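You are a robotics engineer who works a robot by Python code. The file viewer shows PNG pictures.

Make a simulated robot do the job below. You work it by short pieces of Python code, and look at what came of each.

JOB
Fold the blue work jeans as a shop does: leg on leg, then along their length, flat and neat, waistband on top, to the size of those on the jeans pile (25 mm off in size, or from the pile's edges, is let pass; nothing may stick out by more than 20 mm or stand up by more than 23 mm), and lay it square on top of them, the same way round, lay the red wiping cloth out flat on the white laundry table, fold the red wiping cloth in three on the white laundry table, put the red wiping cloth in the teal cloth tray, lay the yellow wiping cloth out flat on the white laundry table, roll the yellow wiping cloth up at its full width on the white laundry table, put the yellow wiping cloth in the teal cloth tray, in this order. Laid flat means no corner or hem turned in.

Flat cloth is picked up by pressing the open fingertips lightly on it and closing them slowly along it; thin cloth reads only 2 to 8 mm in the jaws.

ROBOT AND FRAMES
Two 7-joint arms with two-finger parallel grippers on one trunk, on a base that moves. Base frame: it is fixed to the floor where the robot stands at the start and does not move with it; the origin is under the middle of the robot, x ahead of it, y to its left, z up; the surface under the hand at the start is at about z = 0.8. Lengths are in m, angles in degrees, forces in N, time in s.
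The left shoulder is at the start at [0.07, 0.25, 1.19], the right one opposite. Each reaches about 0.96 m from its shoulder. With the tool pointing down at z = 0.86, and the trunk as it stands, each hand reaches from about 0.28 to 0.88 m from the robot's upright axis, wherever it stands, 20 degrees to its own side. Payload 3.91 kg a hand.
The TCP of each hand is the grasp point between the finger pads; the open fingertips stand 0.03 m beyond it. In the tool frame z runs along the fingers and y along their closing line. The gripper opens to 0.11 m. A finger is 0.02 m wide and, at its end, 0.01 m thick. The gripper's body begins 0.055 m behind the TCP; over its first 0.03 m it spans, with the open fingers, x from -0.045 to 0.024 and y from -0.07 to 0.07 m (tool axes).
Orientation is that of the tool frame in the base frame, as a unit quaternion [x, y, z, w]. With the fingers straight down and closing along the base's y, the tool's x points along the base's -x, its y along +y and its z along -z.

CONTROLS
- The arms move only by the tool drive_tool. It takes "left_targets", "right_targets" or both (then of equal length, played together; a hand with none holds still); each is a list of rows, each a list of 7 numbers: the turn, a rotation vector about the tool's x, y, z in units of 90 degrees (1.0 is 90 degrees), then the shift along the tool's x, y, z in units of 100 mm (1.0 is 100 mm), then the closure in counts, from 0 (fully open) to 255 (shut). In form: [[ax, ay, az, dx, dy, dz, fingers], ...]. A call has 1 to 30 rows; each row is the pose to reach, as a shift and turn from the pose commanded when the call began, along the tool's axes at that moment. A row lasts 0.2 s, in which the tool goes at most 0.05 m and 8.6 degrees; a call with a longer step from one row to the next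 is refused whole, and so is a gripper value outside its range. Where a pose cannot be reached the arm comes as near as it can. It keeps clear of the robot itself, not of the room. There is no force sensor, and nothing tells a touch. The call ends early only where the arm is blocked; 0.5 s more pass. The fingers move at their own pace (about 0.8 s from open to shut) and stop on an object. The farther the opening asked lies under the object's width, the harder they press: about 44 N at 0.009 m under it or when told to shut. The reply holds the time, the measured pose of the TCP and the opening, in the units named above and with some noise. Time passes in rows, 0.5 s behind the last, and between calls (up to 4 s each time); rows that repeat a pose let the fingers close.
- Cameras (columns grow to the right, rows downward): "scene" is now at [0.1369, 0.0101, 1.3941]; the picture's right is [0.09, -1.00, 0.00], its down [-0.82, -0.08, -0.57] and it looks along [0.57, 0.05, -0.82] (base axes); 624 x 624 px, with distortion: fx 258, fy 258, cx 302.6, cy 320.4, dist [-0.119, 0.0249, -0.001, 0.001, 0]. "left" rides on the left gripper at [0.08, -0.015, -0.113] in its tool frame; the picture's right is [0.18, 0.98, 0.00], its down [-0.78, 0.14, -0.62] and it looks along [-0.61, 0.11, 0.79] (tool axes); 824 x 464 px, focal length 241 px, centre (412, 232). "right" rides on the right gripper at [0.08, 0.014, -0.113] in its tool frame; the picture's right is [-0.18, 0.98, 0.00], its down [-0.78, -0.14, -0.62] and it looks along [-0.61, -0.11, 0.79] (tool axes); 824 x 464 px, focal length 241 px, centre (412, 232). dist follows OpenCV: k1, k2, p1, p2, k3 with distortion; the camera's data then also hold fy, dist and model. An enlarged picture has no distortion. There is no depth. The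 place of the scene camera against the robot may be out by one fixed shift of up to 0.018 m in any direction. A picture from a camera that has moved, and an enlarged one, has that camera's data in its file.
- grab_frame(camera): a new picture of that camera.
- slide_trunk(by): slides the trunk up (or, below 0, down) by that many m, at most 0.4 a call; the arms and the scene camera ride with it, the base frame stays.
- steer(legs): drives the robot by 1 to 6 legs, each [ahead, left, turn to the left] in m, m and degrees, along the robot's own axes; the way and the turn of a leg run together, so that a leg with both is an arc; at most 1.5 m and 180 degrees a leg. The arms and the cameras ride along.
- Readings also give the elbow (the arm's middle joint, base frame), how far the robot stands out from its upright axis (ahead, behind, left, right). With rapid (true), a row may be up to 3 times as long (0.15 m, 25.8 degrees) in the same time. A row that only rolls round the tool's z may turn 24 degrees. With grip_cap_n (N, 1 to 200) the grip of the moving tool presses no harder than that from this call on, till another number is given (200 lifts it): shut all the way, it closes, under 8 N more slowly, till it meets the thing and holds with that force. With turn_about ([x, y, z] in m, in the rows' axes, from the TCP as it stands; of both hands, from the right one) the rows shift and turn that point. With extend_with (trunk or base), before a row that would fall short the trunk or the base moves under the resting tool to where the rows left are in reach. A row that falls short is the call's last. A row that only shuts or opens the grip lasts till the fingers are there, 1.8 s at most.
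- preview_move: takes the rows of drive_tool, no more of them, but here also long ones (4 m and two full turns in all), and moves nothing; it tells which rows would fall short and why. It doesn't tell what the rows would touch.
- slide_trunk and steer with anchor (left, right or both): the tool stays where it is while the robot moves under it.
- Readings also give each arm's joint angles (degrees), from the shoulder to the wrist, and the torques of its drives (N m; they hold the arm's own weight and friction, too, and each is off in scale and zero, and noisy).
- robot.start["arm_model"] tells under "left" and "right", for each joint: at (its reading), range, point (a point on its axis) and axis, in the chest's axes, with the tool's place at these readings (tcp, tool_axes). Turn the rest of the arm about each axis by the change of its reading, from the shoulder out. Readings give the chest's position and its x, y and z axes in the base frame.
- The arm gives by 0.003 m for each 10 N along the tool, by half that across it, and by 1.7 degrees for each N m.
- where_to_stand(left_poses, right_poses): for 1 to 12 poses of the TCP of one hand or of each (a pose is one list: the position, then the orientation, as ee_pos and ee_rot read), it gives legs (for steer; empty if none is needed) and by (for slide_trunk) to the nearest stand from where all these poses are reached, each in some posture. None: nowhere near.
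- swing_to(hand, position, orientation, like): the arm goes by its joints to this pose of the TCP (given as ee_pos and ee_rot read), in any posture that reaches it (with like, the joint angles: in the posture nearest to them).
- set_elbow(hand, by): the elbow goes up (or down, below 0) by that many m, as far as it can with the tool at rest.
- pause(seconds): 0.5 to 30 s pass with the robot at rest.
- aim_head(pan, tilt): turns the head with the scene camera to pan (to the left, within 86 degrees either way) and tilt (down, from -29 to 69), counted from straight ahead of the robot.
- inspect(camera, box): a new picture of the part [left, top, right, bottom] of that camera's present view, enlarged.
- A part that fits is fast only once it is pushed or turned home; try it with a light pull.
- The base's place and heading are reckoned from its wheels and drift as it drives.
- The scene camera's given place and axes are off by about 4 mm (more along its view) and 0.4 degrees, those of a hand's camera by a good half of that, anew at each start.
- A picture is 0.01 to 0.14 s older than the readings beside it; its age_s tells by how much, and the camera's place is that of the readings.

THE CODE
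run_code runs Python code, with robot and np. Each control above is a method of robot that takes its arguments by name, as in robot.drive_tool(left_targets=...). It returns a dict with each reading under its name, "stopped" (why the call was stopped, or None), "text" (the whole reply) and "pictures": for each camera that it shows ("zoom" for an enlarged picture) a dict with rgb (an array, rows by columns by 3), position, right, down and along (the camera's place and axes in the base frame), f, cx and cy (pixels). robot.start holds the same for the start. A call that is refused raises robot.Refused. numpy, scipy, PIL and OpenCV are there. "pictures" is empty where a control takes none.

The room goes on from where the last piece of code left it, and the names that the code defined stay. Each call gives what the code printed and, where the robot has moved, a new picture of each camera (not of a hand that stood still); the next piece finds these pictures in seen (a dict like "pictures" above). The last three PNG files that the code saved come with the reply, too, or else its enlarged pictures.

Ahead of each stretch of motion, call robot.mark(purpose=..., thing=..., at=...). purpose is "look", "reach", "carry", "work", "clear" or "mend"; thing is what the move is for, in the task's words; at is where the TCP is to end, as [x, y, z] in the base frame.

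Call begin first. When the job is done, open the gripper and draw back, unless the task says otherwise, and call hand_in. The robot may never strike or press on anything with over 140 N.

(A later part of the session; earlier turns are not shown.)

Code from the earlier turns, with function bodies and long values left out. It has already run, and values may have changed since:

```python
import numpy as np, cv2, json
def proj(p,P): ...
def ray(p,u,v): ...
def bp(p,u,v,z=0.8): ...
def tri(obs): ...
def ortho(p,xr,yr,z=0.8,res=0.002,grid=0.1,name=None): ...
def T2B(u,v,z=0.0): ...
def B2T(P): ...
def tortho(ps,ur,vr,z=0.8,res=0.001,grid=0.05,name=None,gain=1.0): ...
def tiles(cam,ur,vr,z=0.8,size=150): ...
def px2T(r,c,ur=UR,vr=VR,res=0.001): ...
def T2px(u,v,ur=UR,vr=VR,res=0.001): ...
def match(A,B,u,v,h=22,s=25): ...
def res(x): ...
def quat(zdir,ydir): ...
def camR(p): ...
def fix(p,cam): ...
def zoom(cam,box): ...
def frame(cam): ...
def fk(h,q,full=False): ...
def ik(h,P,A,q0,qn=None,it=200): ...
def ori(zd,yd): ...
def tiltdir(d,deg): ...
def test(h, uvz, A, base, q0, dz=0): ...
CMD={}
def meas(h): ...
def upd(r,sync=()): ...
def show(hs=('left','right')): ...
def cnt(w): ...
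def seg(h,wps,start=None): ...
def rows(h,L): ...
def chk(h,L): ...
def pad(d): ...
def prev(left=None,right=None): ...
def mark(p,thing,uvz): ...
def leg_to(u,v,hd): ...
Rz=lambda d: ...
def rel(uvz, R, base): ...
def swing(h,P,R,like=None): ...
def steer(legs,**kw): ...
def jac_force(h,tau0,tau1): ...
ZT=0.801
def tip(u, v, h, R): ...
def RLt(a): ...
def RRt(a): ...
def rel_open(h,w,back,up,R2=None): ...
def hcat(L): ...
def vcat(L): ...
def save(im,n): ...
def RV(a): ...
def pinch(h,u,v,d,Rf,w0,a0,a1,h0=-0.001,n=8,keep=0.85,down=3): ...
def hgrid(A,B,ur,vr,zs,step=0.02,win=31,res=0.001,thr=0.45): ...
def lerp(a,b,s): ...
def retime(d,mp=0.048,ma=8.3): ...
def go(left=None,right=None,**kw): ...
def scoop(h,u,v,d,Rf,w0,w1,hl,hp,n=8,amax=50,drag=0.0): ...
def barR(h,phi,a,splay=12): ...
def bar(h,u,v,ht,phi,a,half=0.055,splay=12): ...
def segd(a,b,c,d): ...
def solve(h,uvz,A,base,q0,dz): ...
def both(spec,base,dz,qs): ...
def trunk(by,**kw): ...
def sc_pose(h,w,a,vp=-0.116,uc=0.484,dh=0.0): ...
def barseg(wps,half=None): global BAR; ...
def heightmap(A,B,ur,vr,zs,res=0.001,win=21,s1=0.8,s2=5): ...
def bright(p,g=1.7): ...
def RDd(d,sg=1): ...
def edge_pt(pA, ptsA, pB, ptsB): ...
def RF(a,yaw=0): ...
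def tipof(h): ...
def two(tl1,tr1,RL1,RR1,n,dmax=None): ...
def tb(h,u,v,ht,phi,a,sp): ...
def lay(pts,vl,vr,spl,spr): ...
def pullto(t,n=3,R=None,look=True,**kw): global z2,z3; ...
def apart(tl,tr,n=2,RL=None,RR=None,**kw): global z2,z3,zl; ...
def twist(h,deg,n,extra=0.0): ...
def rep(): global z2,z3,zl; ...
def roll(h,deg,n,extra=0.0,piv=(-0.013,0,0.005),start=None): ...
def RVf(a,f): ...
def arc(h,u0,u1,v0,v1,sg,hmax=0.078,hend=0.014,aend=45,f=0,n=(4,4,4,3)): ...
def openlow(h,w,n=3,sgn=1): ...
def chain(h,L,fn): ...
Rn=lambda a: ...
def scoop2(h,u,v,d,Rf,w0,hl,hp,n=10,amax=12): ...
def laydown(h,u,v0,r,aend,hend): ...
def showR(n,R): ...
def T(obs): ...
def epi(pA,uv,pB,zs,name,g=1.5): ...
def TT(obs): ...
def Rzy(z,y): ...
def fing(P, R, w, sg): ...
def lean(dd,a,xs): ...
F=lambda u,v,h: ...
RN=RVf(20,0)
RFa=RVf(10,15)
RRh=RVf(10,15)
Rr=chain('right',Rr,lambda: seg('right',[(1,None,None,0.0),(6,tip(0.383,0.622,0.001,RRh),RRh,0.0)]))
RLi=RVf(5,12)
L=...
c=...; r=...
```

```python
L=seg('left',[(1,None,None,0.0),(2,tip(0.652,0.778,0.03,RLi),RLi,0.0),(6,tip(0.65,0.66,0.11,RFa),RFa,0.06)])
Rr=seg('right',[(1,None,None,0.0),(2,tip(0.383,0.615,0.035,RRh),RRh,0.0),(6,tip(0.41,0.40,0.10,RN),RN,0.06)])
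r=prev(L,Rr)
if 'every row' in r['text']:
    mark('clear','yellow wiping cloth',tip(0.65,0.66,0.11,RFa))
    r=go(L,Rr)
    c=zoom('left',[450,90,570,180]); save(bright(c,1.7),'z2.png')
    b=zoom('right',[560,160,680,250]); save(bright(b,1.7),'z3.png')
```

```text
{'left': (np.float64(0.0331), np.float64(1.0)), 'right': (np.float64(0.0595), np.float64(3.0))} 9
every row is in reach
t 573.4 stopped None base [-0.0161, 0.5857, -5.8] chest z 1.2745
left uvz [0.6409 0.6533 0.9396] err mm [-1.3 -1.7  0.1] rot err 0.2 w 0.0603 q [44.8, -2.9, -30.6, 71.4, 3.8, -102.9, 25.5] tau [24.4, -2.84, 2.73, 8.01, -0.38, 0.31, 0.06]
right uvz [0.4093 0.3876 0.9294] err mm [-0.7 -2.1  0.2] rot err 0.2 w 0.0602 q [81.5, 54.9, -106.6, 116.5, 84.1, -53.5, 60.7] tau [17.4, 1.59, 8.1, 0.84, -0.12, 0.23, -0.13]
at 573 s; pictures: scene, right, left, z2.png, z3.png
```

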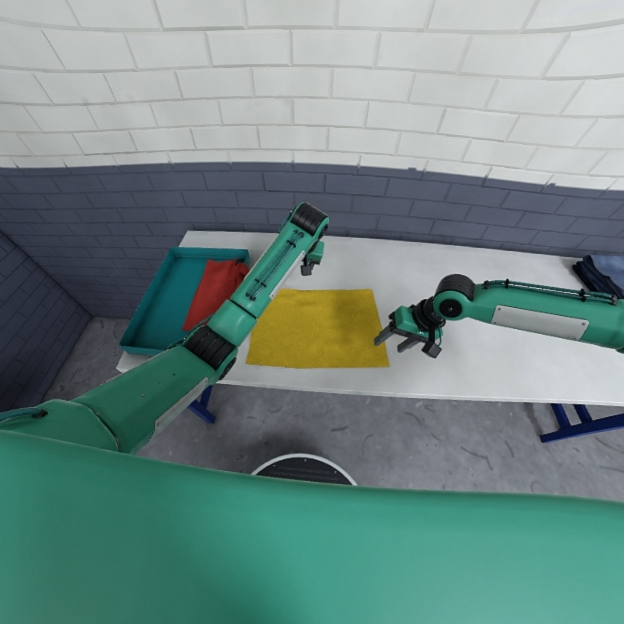

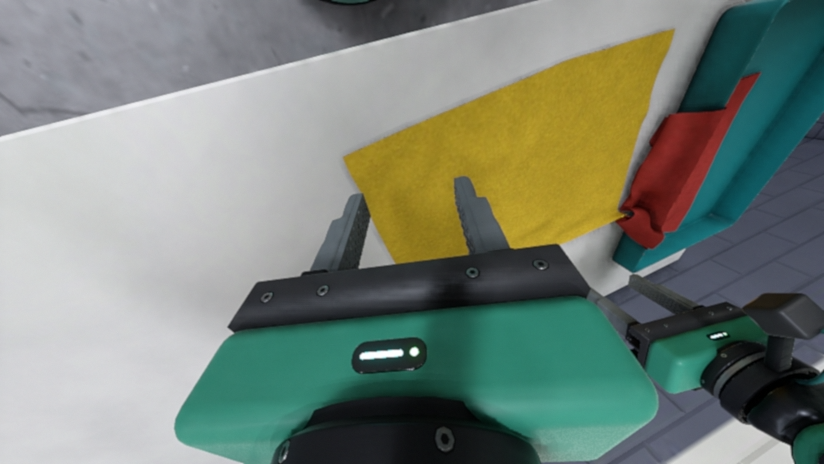

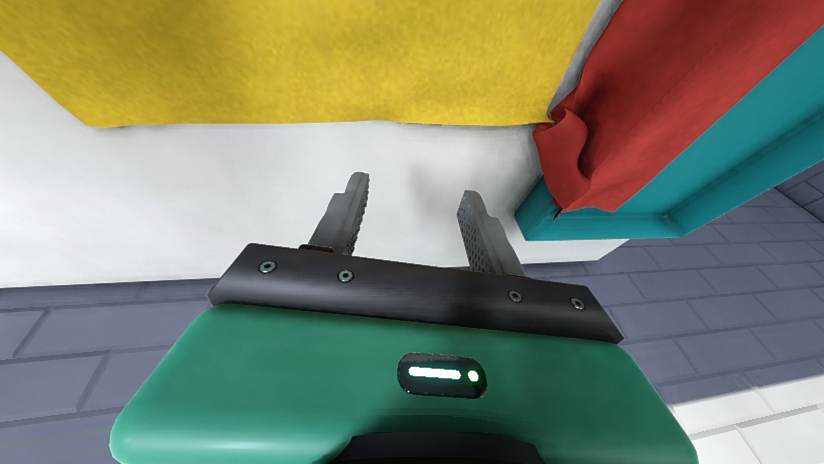

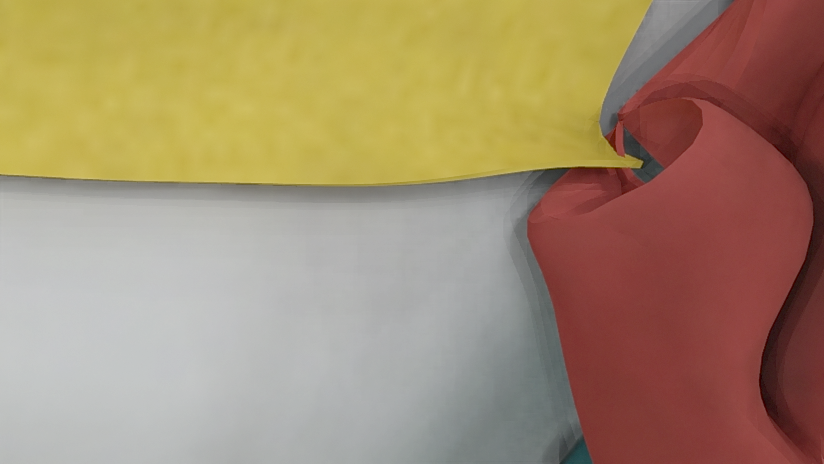

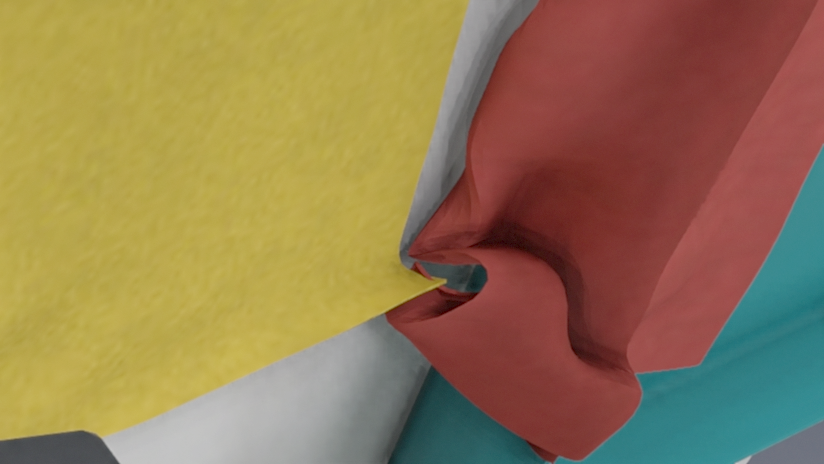

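```python
print('Q',TT([(c,641,163),(b,446,281)]))
print('Y1',TT([(c,600,122),(b,400,255)]))
eb=[(446,281),(420,295),(385,315),(340,335),(280,362),(200,396),(107,436)]
for p in [(610,165),(560,168),(500,176),(420,183),(300,184),(150,181)]: print(p,edge_pt(c,[p],b,eb))
Rp=frame('right'); Lp=frame('left')
save(tortho([Rp],(0.3,0.8),(0.3,1.05),ZT+0.002,0.0007,0.05,None,1.3),'o2.png')
im=tiles('scene',(0.3,0.8),(0.3,1.05),ZT,90)
save(tortho(im,(0.3,0.8),(0.3,1.05),ZT+0.002,0.0007,0.05,None,1.4),'o.png')
```

```text
Q (array([0.6381, 0.8129, 0.0135]), np.float64(0.0033))
Y1 (array([ 0.6395,  0.8159, -0.0057]), np.float64(0.0024))
(610, 165) [(array([0.637, 0.807, 0.816]), 0.001)]
(560, 168) [(array([0.638, 0.797, 0.817]), 0.0)]
(500, 176) [(array([0.641, 0.787, 0.816]), 0.0)]
(420, 183) [(array([0.645, 0.772, 0.814]), 0.0)]
(300, 184) [(array([0.648, 0.749, 0.812]), 0.0)]
(150, 181) [(array([0.652, 0.72 , 0.81 ]), 0.0001)]
at 573 s; pictures: o2.png, o.png
```

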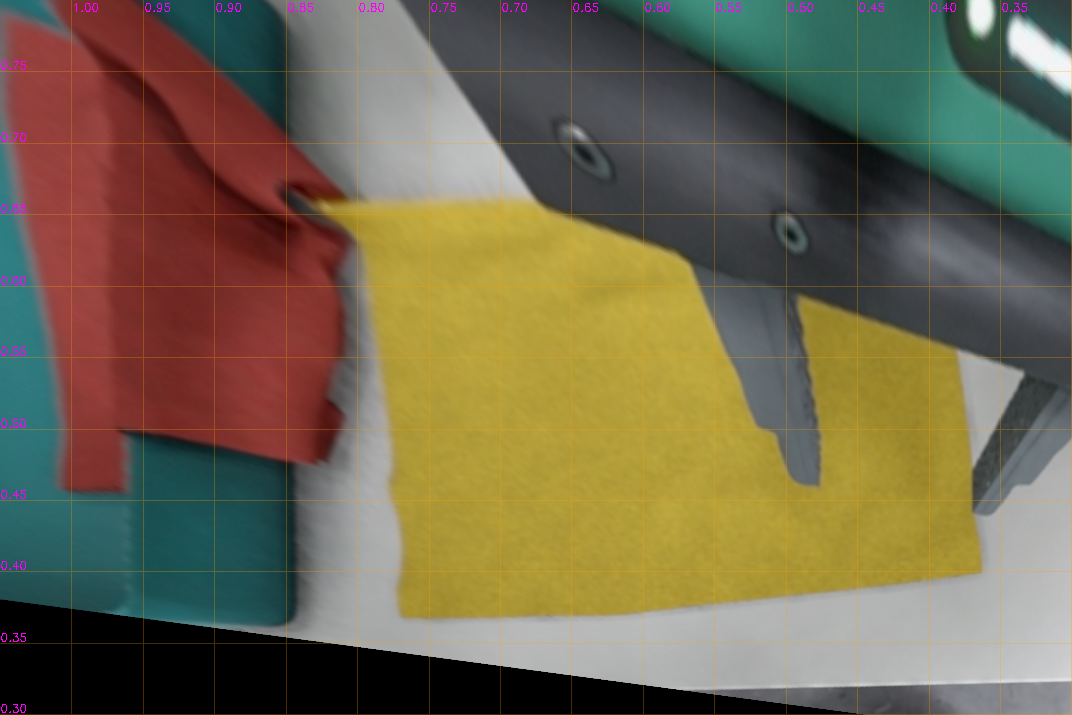

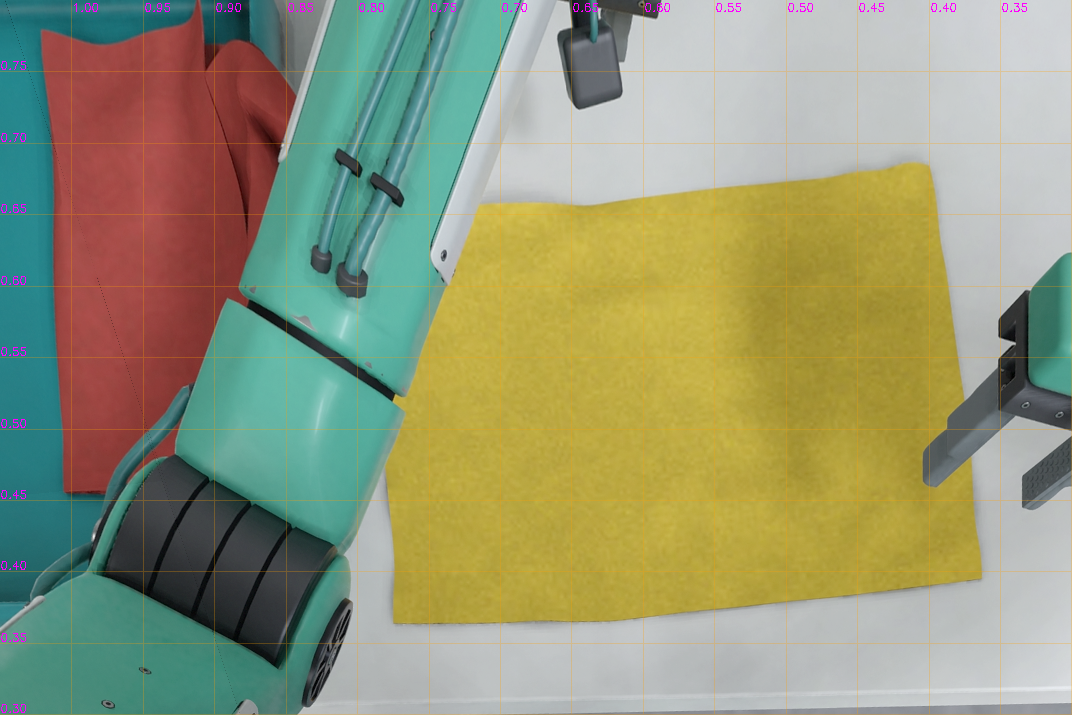

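```python
hd=np.radians(17); dd=(np.cos(hd),np.sin(hd))
Rs=lean(dd,14,1); Rs2=lean(dd,7,1); Rs3=lean(dd,4,1)
P0=(0.598,0.788)
L=seg('left',[(10,fing((P0[0],P0[1]-0.005,0.035),Rs,0.008,-1),Rs,0.008),(3,fing((P0[0],P0[1],0.0005),Rs,0.008,-1),Rs,0.008)])
L=chain('left',L,lambda: seg('left',[(3,fing((P0[0],P0[1],0.0),Rs2,0.028,-1),Rs2,0.028),(3,fing((P0[0],P0[1],0.0),Rs3,0.05,-1),Rs3,0.05)]))
r=prev(L,None)
if 'every row' in r['text']:
    mark('work','yellow wiping cloth',fing((P0[0],P0[1],0.0),Rs3,0.05,-1))
    r=go(L,None)
    c=zoom('left',[380,120,540,230]); save(bright(c,1.7),'z2.png')
    b=zoom('right',[560,160,680,250]); save(bright(b,1.7),'z3.png')
```

```text
{'left': (np.float64(0.0224), np.float64(7.1))} 19
every row is in reach
t 577.6 stopped None base [-0.0161, 0.5857, -5.8] chest z 1.2749
left uvz [0.6245 0.7952 0.8338] err mm [-0.1 -0.9  0.8] rot err 0.4 w 0.05 q [43.8, 17.2, -39.2, 66.5, 34.4, -92.6, -47.7] tau [23.1, 3.05, 4.88, 6.91, -0.35, 0.33, 0.06]
at 578 s; pictures: scene, left, z2.png, z3.png
```

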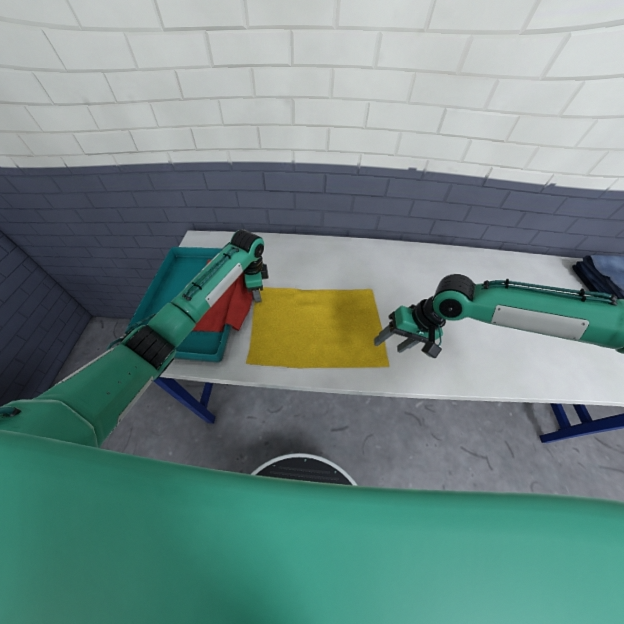

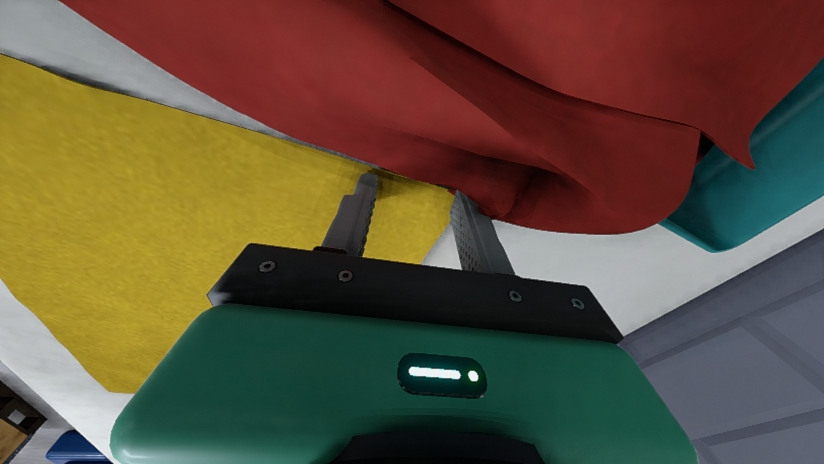

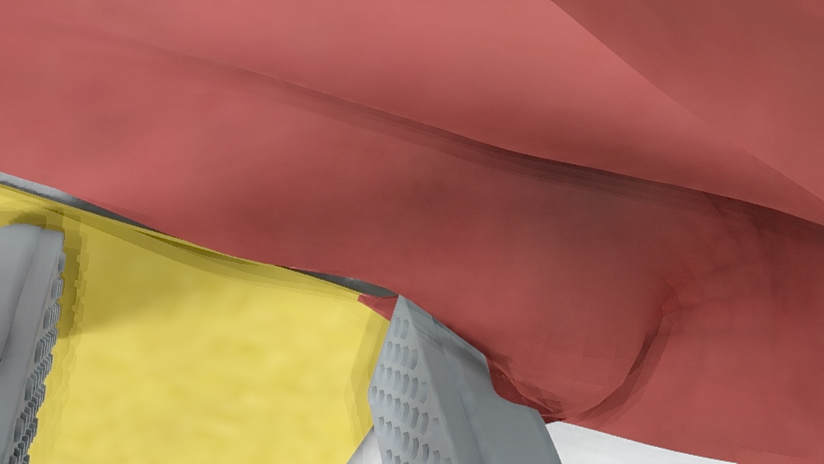

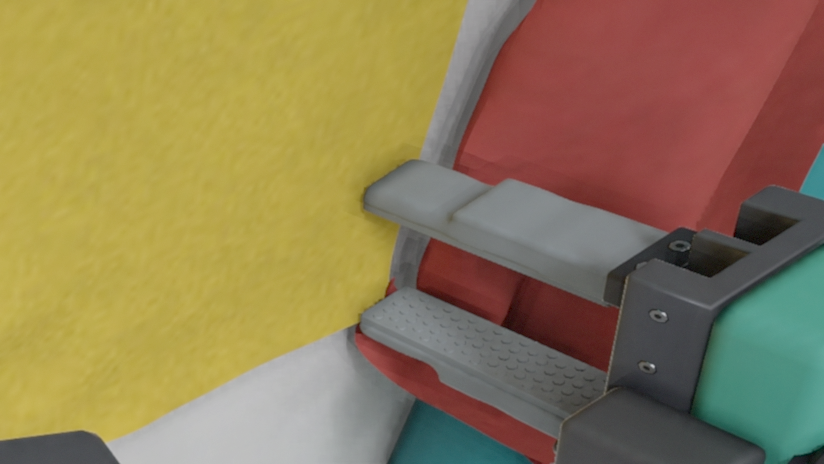

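```python
Rs4=lean(dd,-8,1)
Pf=(P0[0]+0.06*dd[0],P0[1]+0.06*dd[1]); print(Pf)
L=seg('left',[(3,fing((Pf[0]+0.002,Pf[1]+0.003,0.001),Rs4,0.05,1),Rs4,0.05)])
L=L+[L[-1]]*3
mark('work','yellow wiping cloth',fing((Pf[0],Pf[1],0.001),Rs4,0.05,1))
r=go(L,None)
c=zoom('left',[380,120,540,230]); save(bright(c,1.7),'z2.png')
b=zoom('right',[560,160,680,250]); save(bright(b,1.7),'z3.png')
```

```text
(np.float64(0.6553782853577821), np.float64(0.8055423022833642))
t 579.0 stopped None base [-0.0161, 0.5857, -5.8] chest z 1.2749
left uvz [0.6323 0.7973 0.8383] err mm [-0.7 -3.7  2.4] rot err 0.4 w 0.05 q [49.5, 13.8, -37.5, 53.4, 40.3, -97.9, -53.7] tau [23.72, 2.65, 3.65, 6.28, -0.09, 0.07, 0.1]
at 579 s; pictures: scene, left, z2.png, z3.png
```

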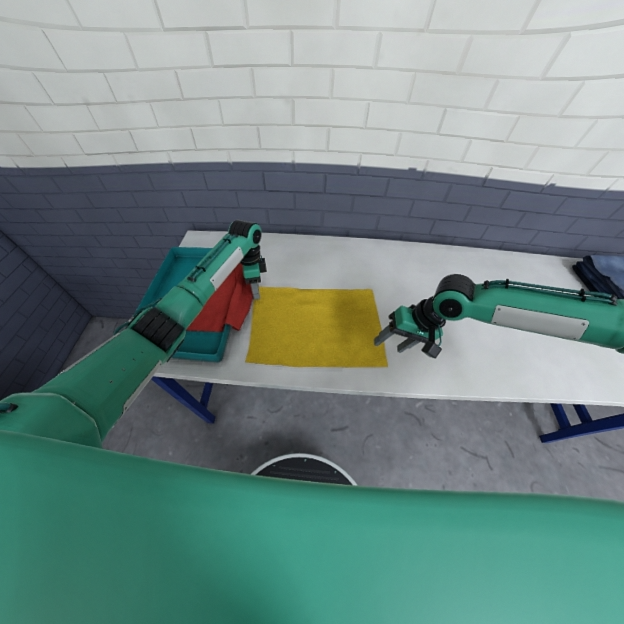

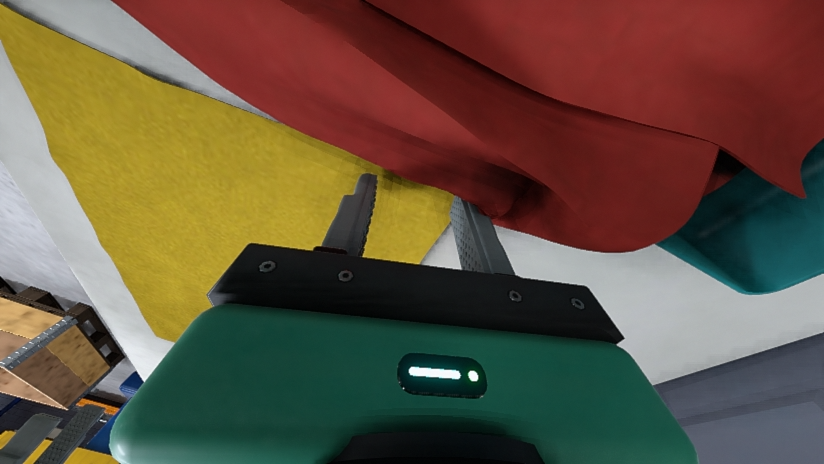

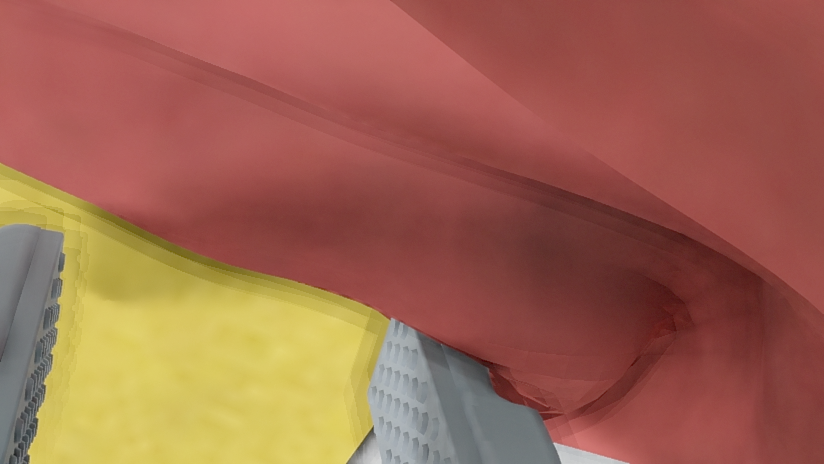

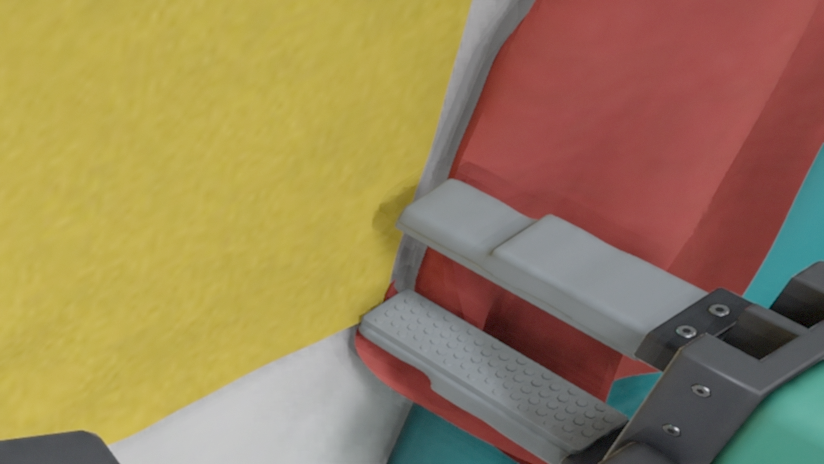

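```python
robot.pause(seconds=2.0)
L=seg('left',[(2,fing((Pf[0]+0.004,Pf[1]-0.004,0.03),Rs4,0.05,1),Rs4,0.05),(10,tip(0.65,0.66,0.11,RFa),RFa,0.06)])
r=prev(L,None)
if 'every row' in r['text']:
    mark('clear','yellow wiping cloth',tip(0.65,0.66,0.11,RFa))
    r=go(L,None)
    c=zoom('left',[450,90,570,180]); save(bright(c,1.7),'z2.png')
    b=zoom('right',[560,160,680,250]); save(bright(b,1.7),'z3.png')
```

```text
{'left': (np.float64(0.0219), np.float64(7.6))} 12
every row is in reach
t 585.0 stopped None base [-0.0161, 0.5857, -5.8] chest z 1.2783
left uvz [0.6429 0.6545 0.9394] err mm [ 0.7 -0.5 -0.1] rot err 0.2 w 0.0599 q [46.3, -0.5, -34.6, 71.0, 8.4, -102.2, 28.5] tau [24.97, -3.06, 3.36, 8.41, -0.4, 0.19, 0.0]
at 585 s; pictures: scene, left, z2.png, z3.png
```

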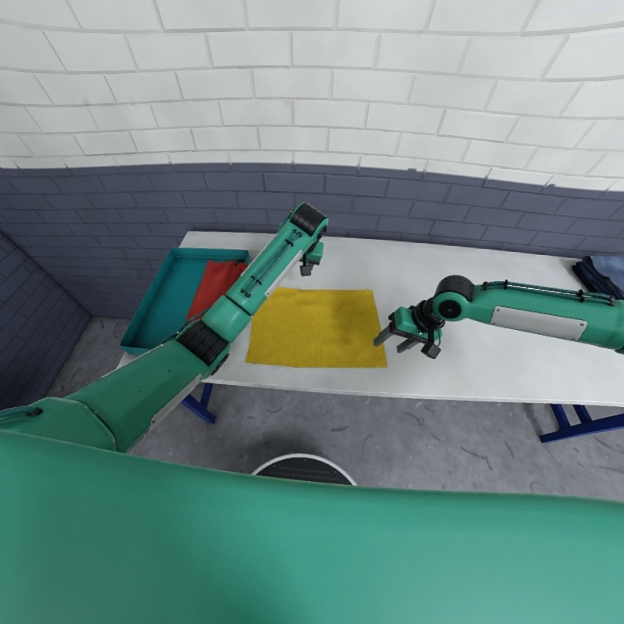

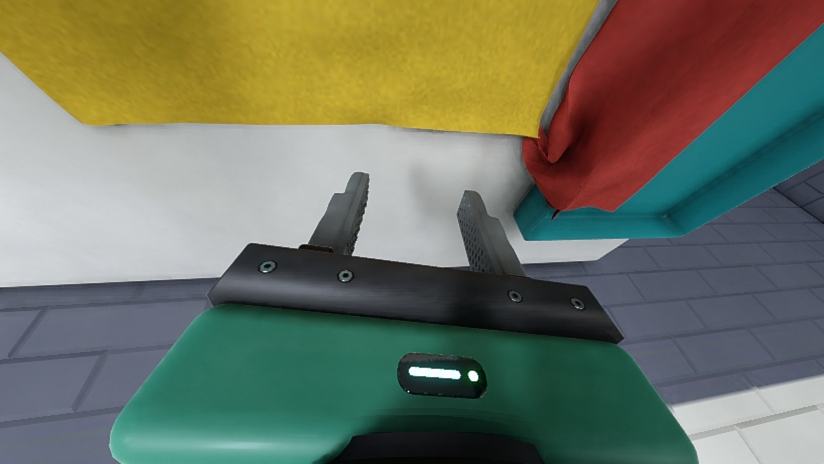

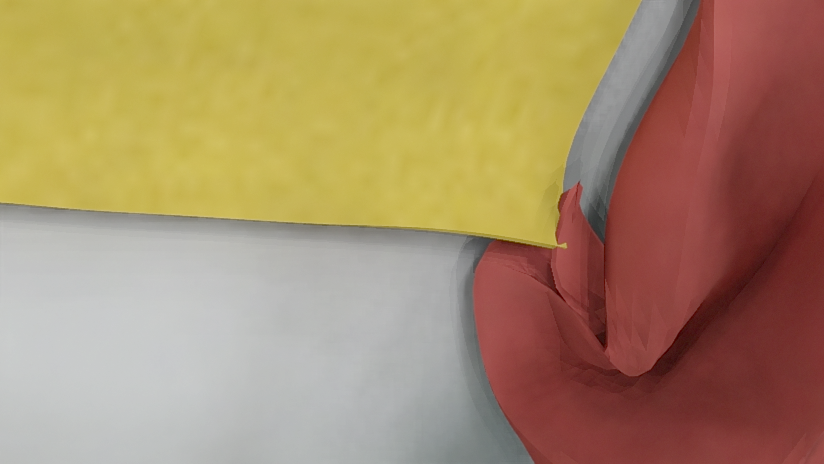

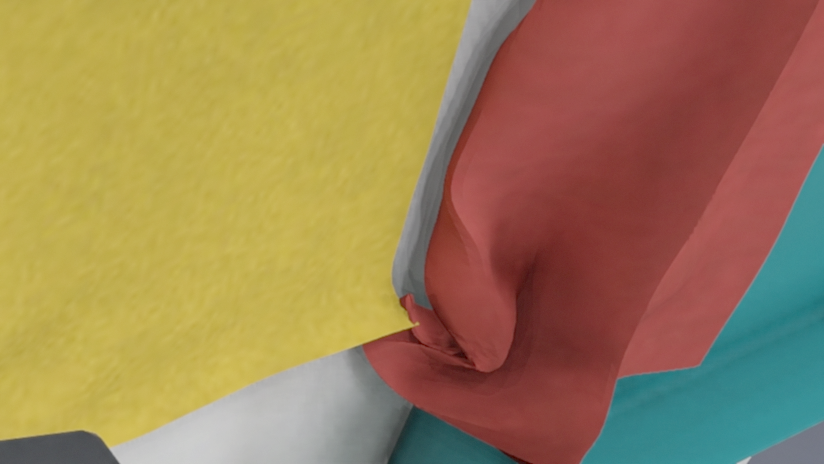

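```python
print('Q',TT([(c,567,246),(b,419,324)]))
print('Y1',TT([(c,565,170),(b,393,280)]))
print('redtip',TT([(c,580,182),(b,410,295)]))
eb=[(419,324),(363,345),(300,366),(240,390),(180,417),(118,444)]
for p in [(530,243),(470,235),(400,227),(300,223),(150,212)]: print(p,edge_pt(c,[p],b,eb))
im=tiles('scene',(0.3,0.8),(0.3,1.05),ZT,90)
save(tortho(im,(0.3,0.8),(0.3,1.05),ZT+0.002,0.0007,0.05,None,1.4),'o.png')
Rp=frame('right')
try:
    res=hgrid(im,[Rp],(0.38,0.66),(0.42,0.76),ZT+np.arange(-0.01,0.03,0.002),step=0.04)
    print(res)
except Exception as e: print('hgrid',e)
```

```text
Q (array([0.6601, 0.815 , 0.0114]), np.float64(0.0029))
Y1 (array([ 0.6514,  0.8178, -0.0043]), np.float64(0.0019))
redtip (array([0.6492, 0.8131, 0.006 ]), np.float64(0.0031))
(530, 243) [(array([0.656, 0.805, 0.816]), 0.0001)]
(470, 235) [(array([0.656, 0.791, 0.816]), 0.0)]
(400, 227) [(array([0.656, 0.776, 0.815]), 0.0)]
(300, 223) [(array([0.66 , 0.757, 0.81 ]), 0.0001)]
(150, 212) [(array([0.661, 0.726, 0.809]), 0.0001)]
u\v   0.74  0.70  0.66  0.62  0.58  0.54  0.50  0.46
0.64     .     2     .     .     .     .     .     .
0.60     .     0     0     2     .     .     .     .
0.56     .     .     .     .     .     .     .     .
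0.52    -2     .     .     .     .     .     .     .
0.48     .     .     .     .     .     .     .     .
0.44     .     .     .     .     .     .     .     .
0.40     .     .     .     .     .     .     .     .
None
at 585 s; pictures: o.png
```

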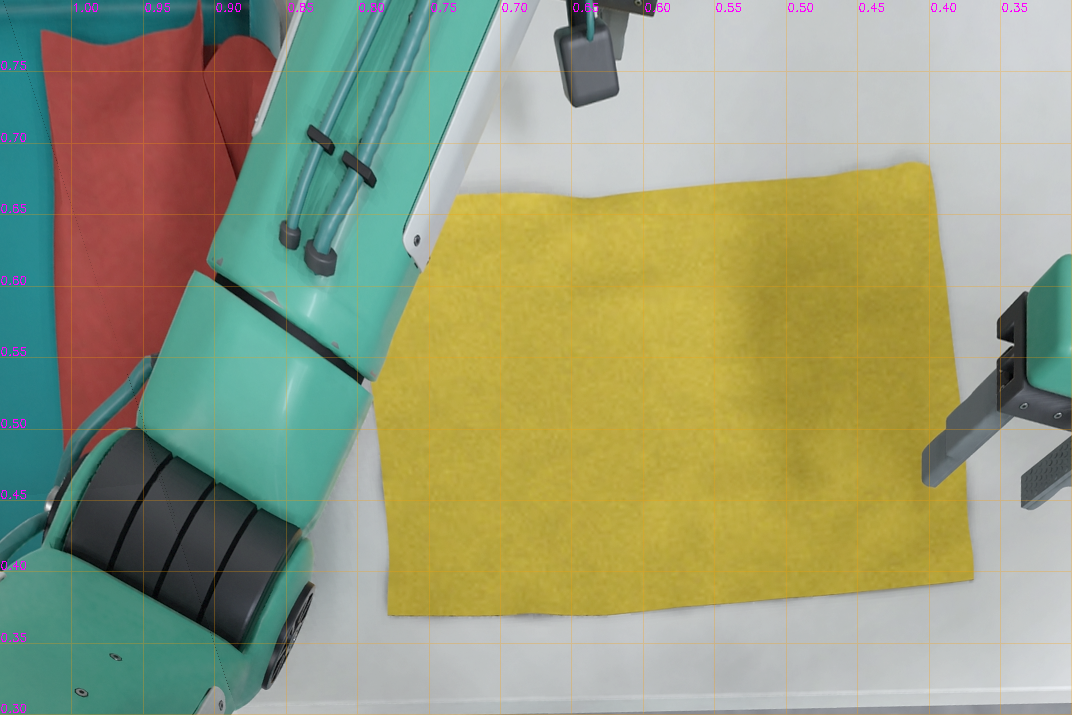

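```python
lg=leg_to(0.0,0.44,0); print(lg)
mark('reach','yellow wiping cloth',(0.73,0.52,ZT+0.14))
r=steer([lg])
im=tiles('scene',(0.3,0.8),(0.3,1.05),ZT,90)
save(tortho(im,(0.3,0.8),(0.3,1.05),ZT+0.002,0.0007,0.05,None,1.4),'o.png')
print(tipof('left'),tipof('right'))
```

```text
[0.07654279327588132, -0.1409760994459725, -0.15000000000000036]
t 587.1 stopped None base [0.0438, 0.4403, -5.5] chest z 1.2775
left uvz [0.7161 0.5149 0.9393] err mm [0. 0. 0.] rot err 0.0 w 0.0599 q [46.3, -0.5, -34.7, 71.0, 8.4, -102.2, 28.6] tau [24.83, -2.84, 3.29, 7.4, -0.5, 0.33, 0.07]
right uvz [0.483  0.2496 0.9292] err mm [0. 0. 0.] rot err 0.0 w 0.0602 q [81.2, 54.8, -106.7, 116.2, 84.2, -53.2, 60.5] tau [18.29, 2.25, 8.59, 0.56, -0.1, 0.07, -0.21]
[0.72388765 0.51995023 0.91077615] [0.48316541 0.25986237 0.90100454]
at 587 s; pictures: scene, right, left, o.png
```

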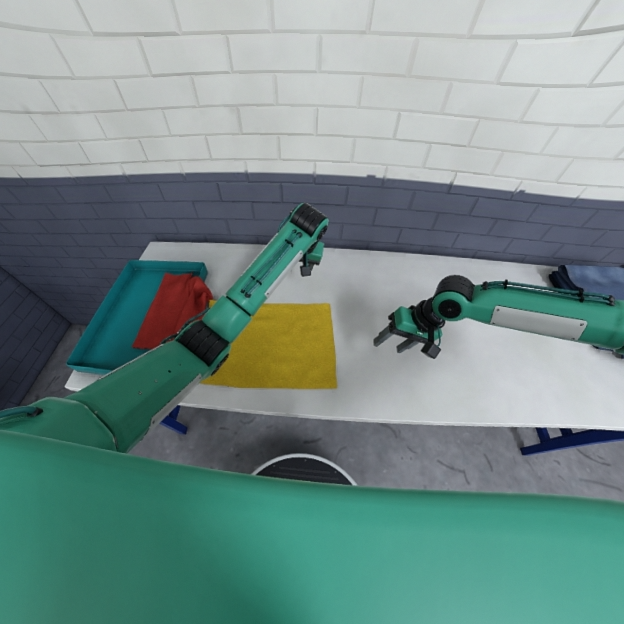

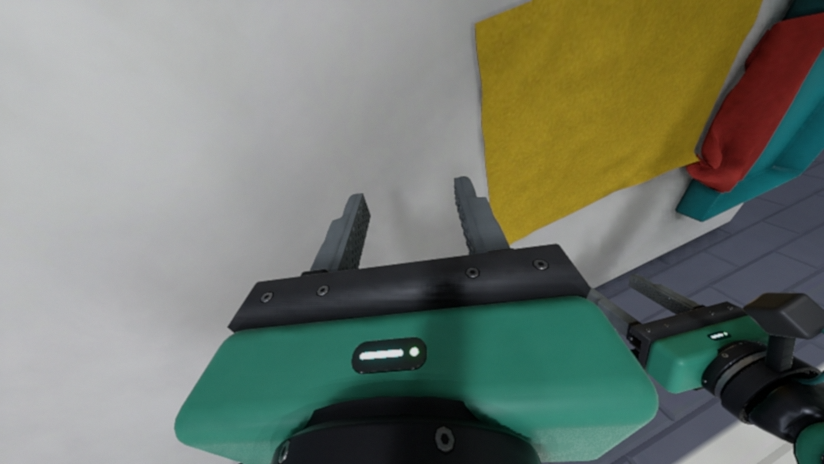

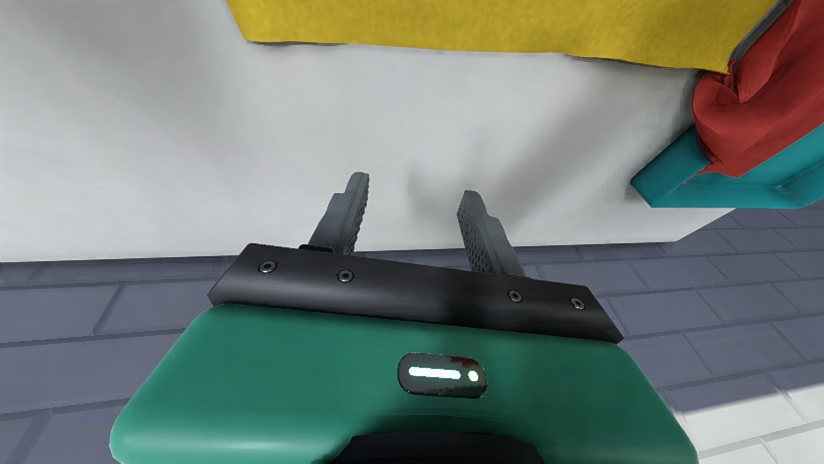

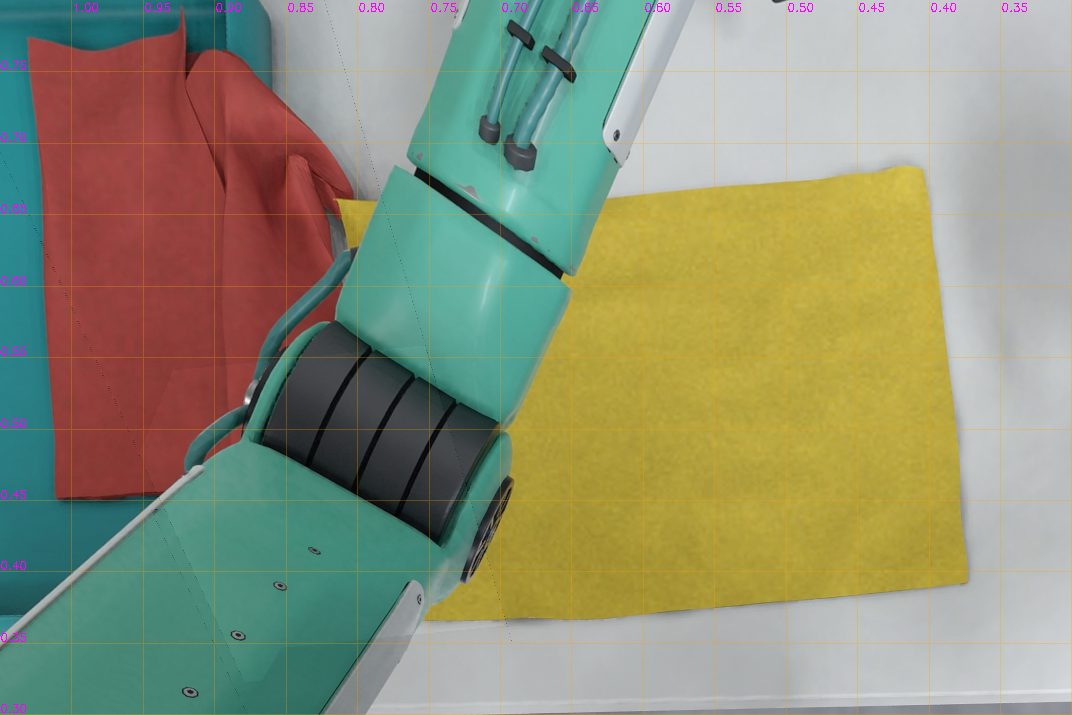

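```python
Rp=frame('right'); save(tortho([Rp],(0.35,0.75),(0.3,0.6),ZT+0.002,0.0006,0.025,None,1.3),'o2.png')
rows=pinch('right',0.44,0.405,(0,1),lambda a: RV(a),0.05,0,0,h0=-0.004,n=11,keep=0.9,down=3)
for P,R,w in rows: print(np.round(B2T(P),4),round(w,4))
```

```text
[0.4687 0.3014 0.8951] 0.0567
[0.4543 0.3532 0.8611] 0.0533
[0.44  0.405 0.827] 0.05
[0.44  0.407 0.827] 0.0455
[0.44   0.4091 0.827 ] 0.0409
[0.44   0.4111 0.827 ] 0.0364
[0.44   0.4132 0.827 ] 0.0318
[0.44   0.4152 0.827 ] 0.0273
[0.44   0.4173 0.827 ] 0.0227
[0.44   0.4193 0.827 ] 0.0182
[0.44   0.4214 0.827 ] 0.0136
[0.44   0.4234 0.827 ] 0.0091
[0.44   0.4248 0.827 ] 0.0045
[0.44   0.4248 0.827 ] 0.0
[0.44   0.4248 0.827 ] 0.0
at 587 s; pictures: o2.png
```

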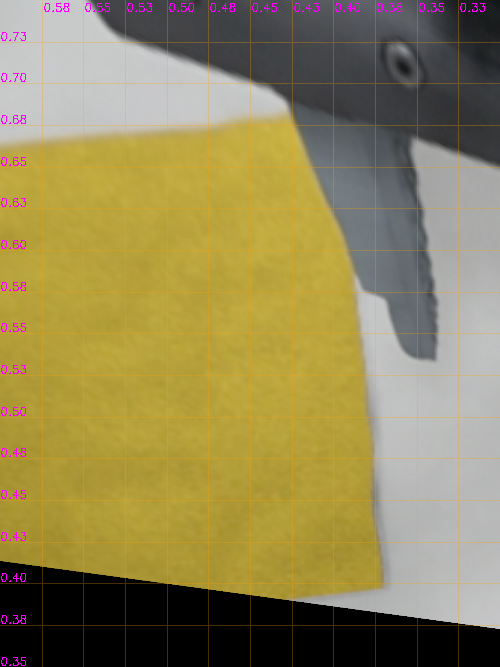

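```python
from scipy.spatial.transform import Rotation as Rot
def yawR(R,deg): return Rot.from_euler('z',deg,degrees=True).as_matrix()@R
dY=(-0.105,0.995)
RY=lambda a: yawR(RV(a),6)
showR('RY0',RY(0))
w0=0.054
pl=(0.640-0.004,0.398+0.035); pr=(0.438-0.004,0.376+0.035)
L=seg('left',[(5,tip(pl[0],pl[1]+0.005,0.035,RY(0)),RY(0),w0)])
L=chain('left',L,lambda: pinch('left',pl[0],pl[1],dY,RY,w0,0,0,h0=-0.004,n=11,keep=0.9,down=3))
Rr=seg('right',[(5,tip(pr[0],pr[1]-0.01,0.035,RY(0)),RY(0),w0)])
Rr=chain('right',Rr,lambda: pinch('right',pr[0],pr[1],dY,RY,w0,0,0,h0=-0.004,n=11,keep=0.9,down=3))
r=prev(L,Rr)
# check the later flip poses too
for a in (-50,):
    L2=seg('left',[(12,tip(0.628,0.44,0.013,RV(a)),RV(a),0.0)]); R2=seg('right',[(12,tip(0.425,0.44,0.013,RV(a)),RV(a),0.0)])
    r2=prev(L2,R2)
```

```text
RY0 x [-0.99 -0.1   0.  ] y [-0.1   0.99  0.  ] z [ 0.  0. -1.]
{'left': (np.float64(0.0266), np.float64(3.9)), 'right': (np.float64(0.0342), np.float64(4.2))} 20
Traceback (most recent call last):
  File "code256", line 13, in <module>
    r=prev(L,Rr)
  File "code8", line 45, in prev
    r=robot.preview_move(**{h+'_targets':rows(h,[L[i] for i in idx]) for h,L in d.items()});print(r['text']);return r
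                                         ~~~~^^^^^^^^^^^^^^^^^^^^^^^
TypeError: 'list' object is not callable
at 587 s; pictures: none, as the robot has not moved
```

```python
def rows(h,L):
    P0,R0=CMD[h];out=[]
    for P,R,w in L:
        out.append([float(a) for a in np.r_[Rot.from_matrix(R0.T@R).as_rotvec()/(np.pi/2),R0.T@(P-P0)/0.1]]+[int(round(cnt(w)))])
    return out
r=prev(L,Rr)
L2=seg('left',[(12,tip(0.628,0.44,0.013,RV(-50)),RV(-50),0.0)]); R2=seg('right',[(12,tip(0.425,0.44,0.013,RV(-50)),RV(-50),0.0)])
r2=prev(L2,R2)
```

```text
{'left': (np.float64(0.0266), np.float64(3.9)), 'right': (np.float64(0.0342), np.float64(4.2))} 20
every row is in reach
{'left': (np.float64(0.0123), np.float64(5.1)), 'right': (np.float64(0.0201), np.float64(5.8))} 12
every row is in reach
at 587 s; pictures: scene
```

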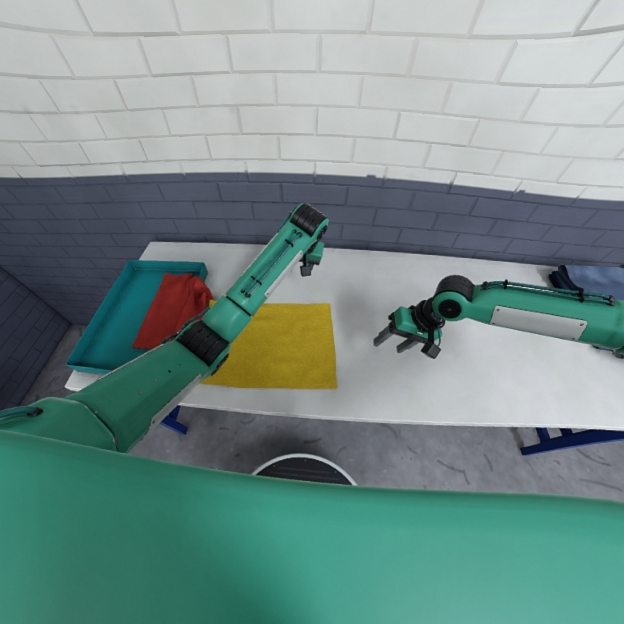

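```python
mark('reach','yellow wiping cloth',tip(pr[0],pr[1],0.0,RY(0)))
r=go(L,Rr)
c=zoom('left',[330,90,510,230]); save(bright(c,1.5),'z2.png')
b=zoom('right',[320,90,500,230]); save(bright(b,1.5),'z3.png')
```

```text
t 595.9 stopped None base [0.0438, 0.4404, -5.5] chest z 1.2769
left uvz [0.6336 0.4549 0.831 ] err mm [-0.2  0.4  4. ] rot err 0.6 w 0.0022 q [35.8, -6.6, -29.8, 67.9, 12.5, -101.5, 36.4] tau [16.87, -3.6, 0.97, 5.48, -0.28, -0.24, 0.08]
right uvz [0.4312 0.4328 0.8312] err mm [-0.6  0.3  4.2] rot err 0.3 w 0.0049 q [74.6, 17.5, -112.9, 105.0, 66.8, -68.3, 89.1] tau [17.21, -0.19, 5.68, 0.07, -0.22, 0.33, -0.13]
at 596 s; pictures: scene, right, left, z2.png, z3.png
```

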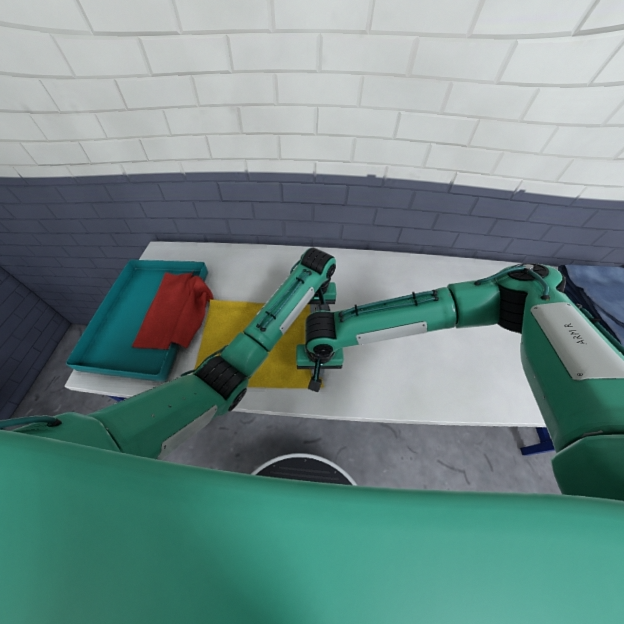

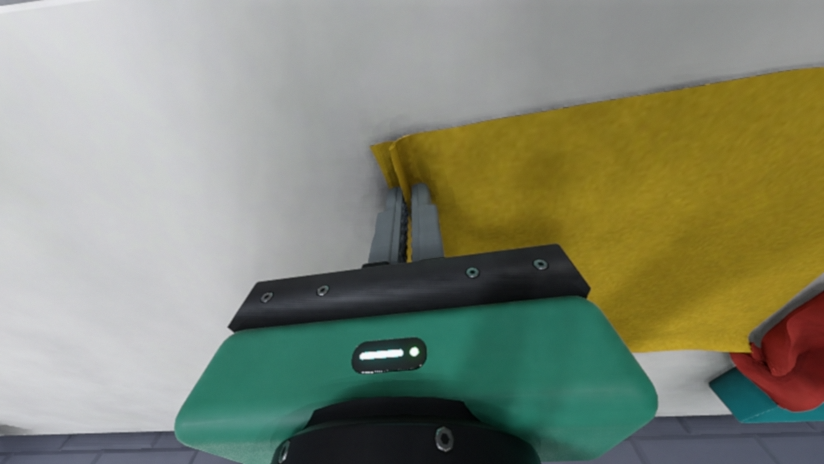

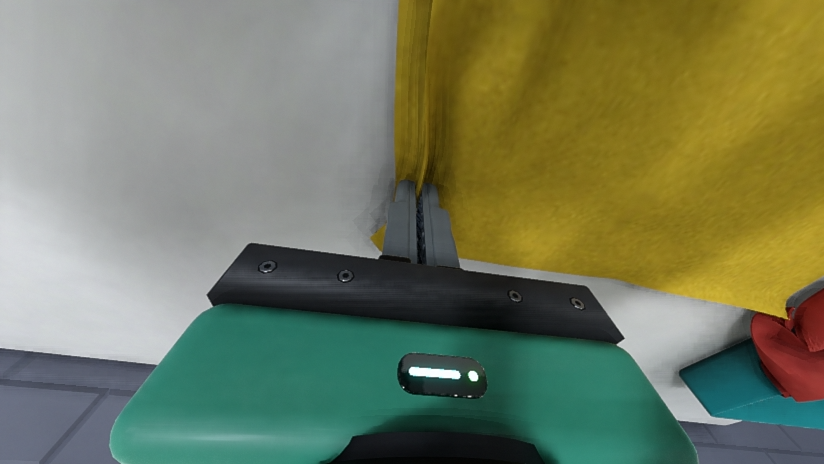

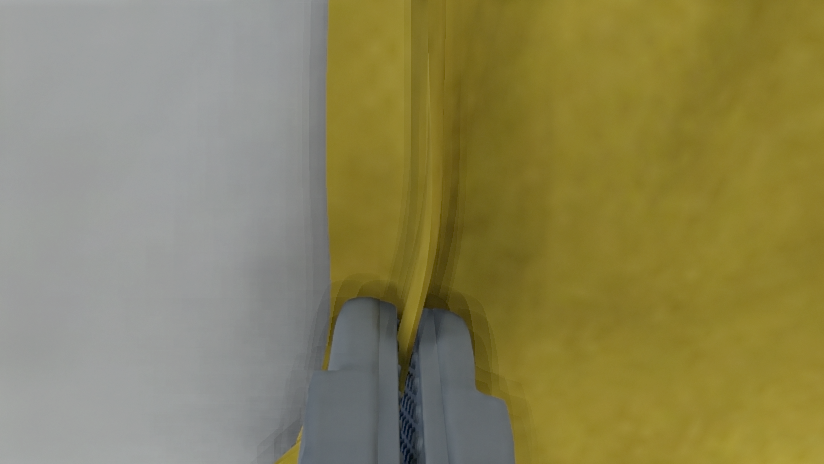

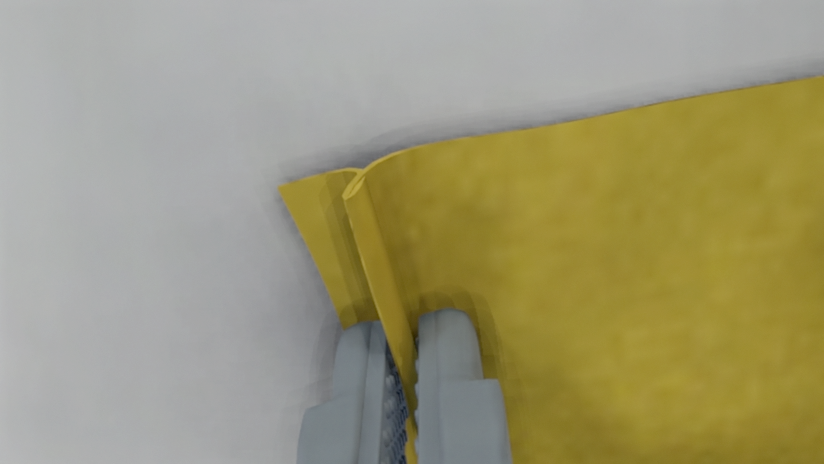

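```python
def two_seg(wl):
    L=seg('left',[(n,tip(ul,vl,hh,R),R,w) for n,(ul,vl),(ur,vr),hh,R,w in wl])
    Rr=seg('right',[(n,tip(ur,vr,hh,R),R,w) for n,(ul,vl),(ur,vr),hh,R,w in wl])
    return L,Rr
L,Rr=two_seg([(3,(0.631,0.440),(0.428,0.426),0.014,yawR(RV(-5),4),0.0),(3,(0.627,0.424),(0.423,0.420),0.018,yawR(RV(-20),1),0.0),(5,(0.627,0.436),(0.423,0.434),0.013,RV(-50),0.0)])
r=prev(L,Rr)
if 'every row' in r['text']:
    mark('work','yellow wiping cloth',tip(0.423,0.434,0.013,RV(-50)))
    r=go(L,Rr)
    c=zoom('left',[330,90,510,230]); save(bright(c,1.5),'z2.png')
    b=zoom('right',[320,90,500,230]); save(bright(b,1.5),'z3.png')
```

```text
{'left': (np.float64(0.01), np.float64(6.0)), 'right': (np.float64(0.0092), np.float64(6.0))} 11
every row is in reach
t 599.9 stopped None base [0.0438, 0.4404, -5.5] chest z 1.2778
left uvz [0.6259 0.4592 0.8326] err mm [-1.1  0.2 -0.7] rot err 0.1 w 0.0022 q [29.7, 8.0, -27.3, 71.8, 66.1, -76.4, 19.1] tau [21.39, -0.41, 2.99, 8.11, 0.45, 0.43, 0.06]
right uvz [0.4212 0.4585 0.8339] err mm [-1.8  1.6  0.6] rot err 0.3 w 0.0025 q [72.8, -11.4, -122.5, 77.0, 83.5, -108.6, 96.2] tau [20.28, -1.81, 6.82, 0.01, -0.19, -0.73, -0.19]
at 600 s; pictures: scene, right, left, z2.png, z3.png
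```

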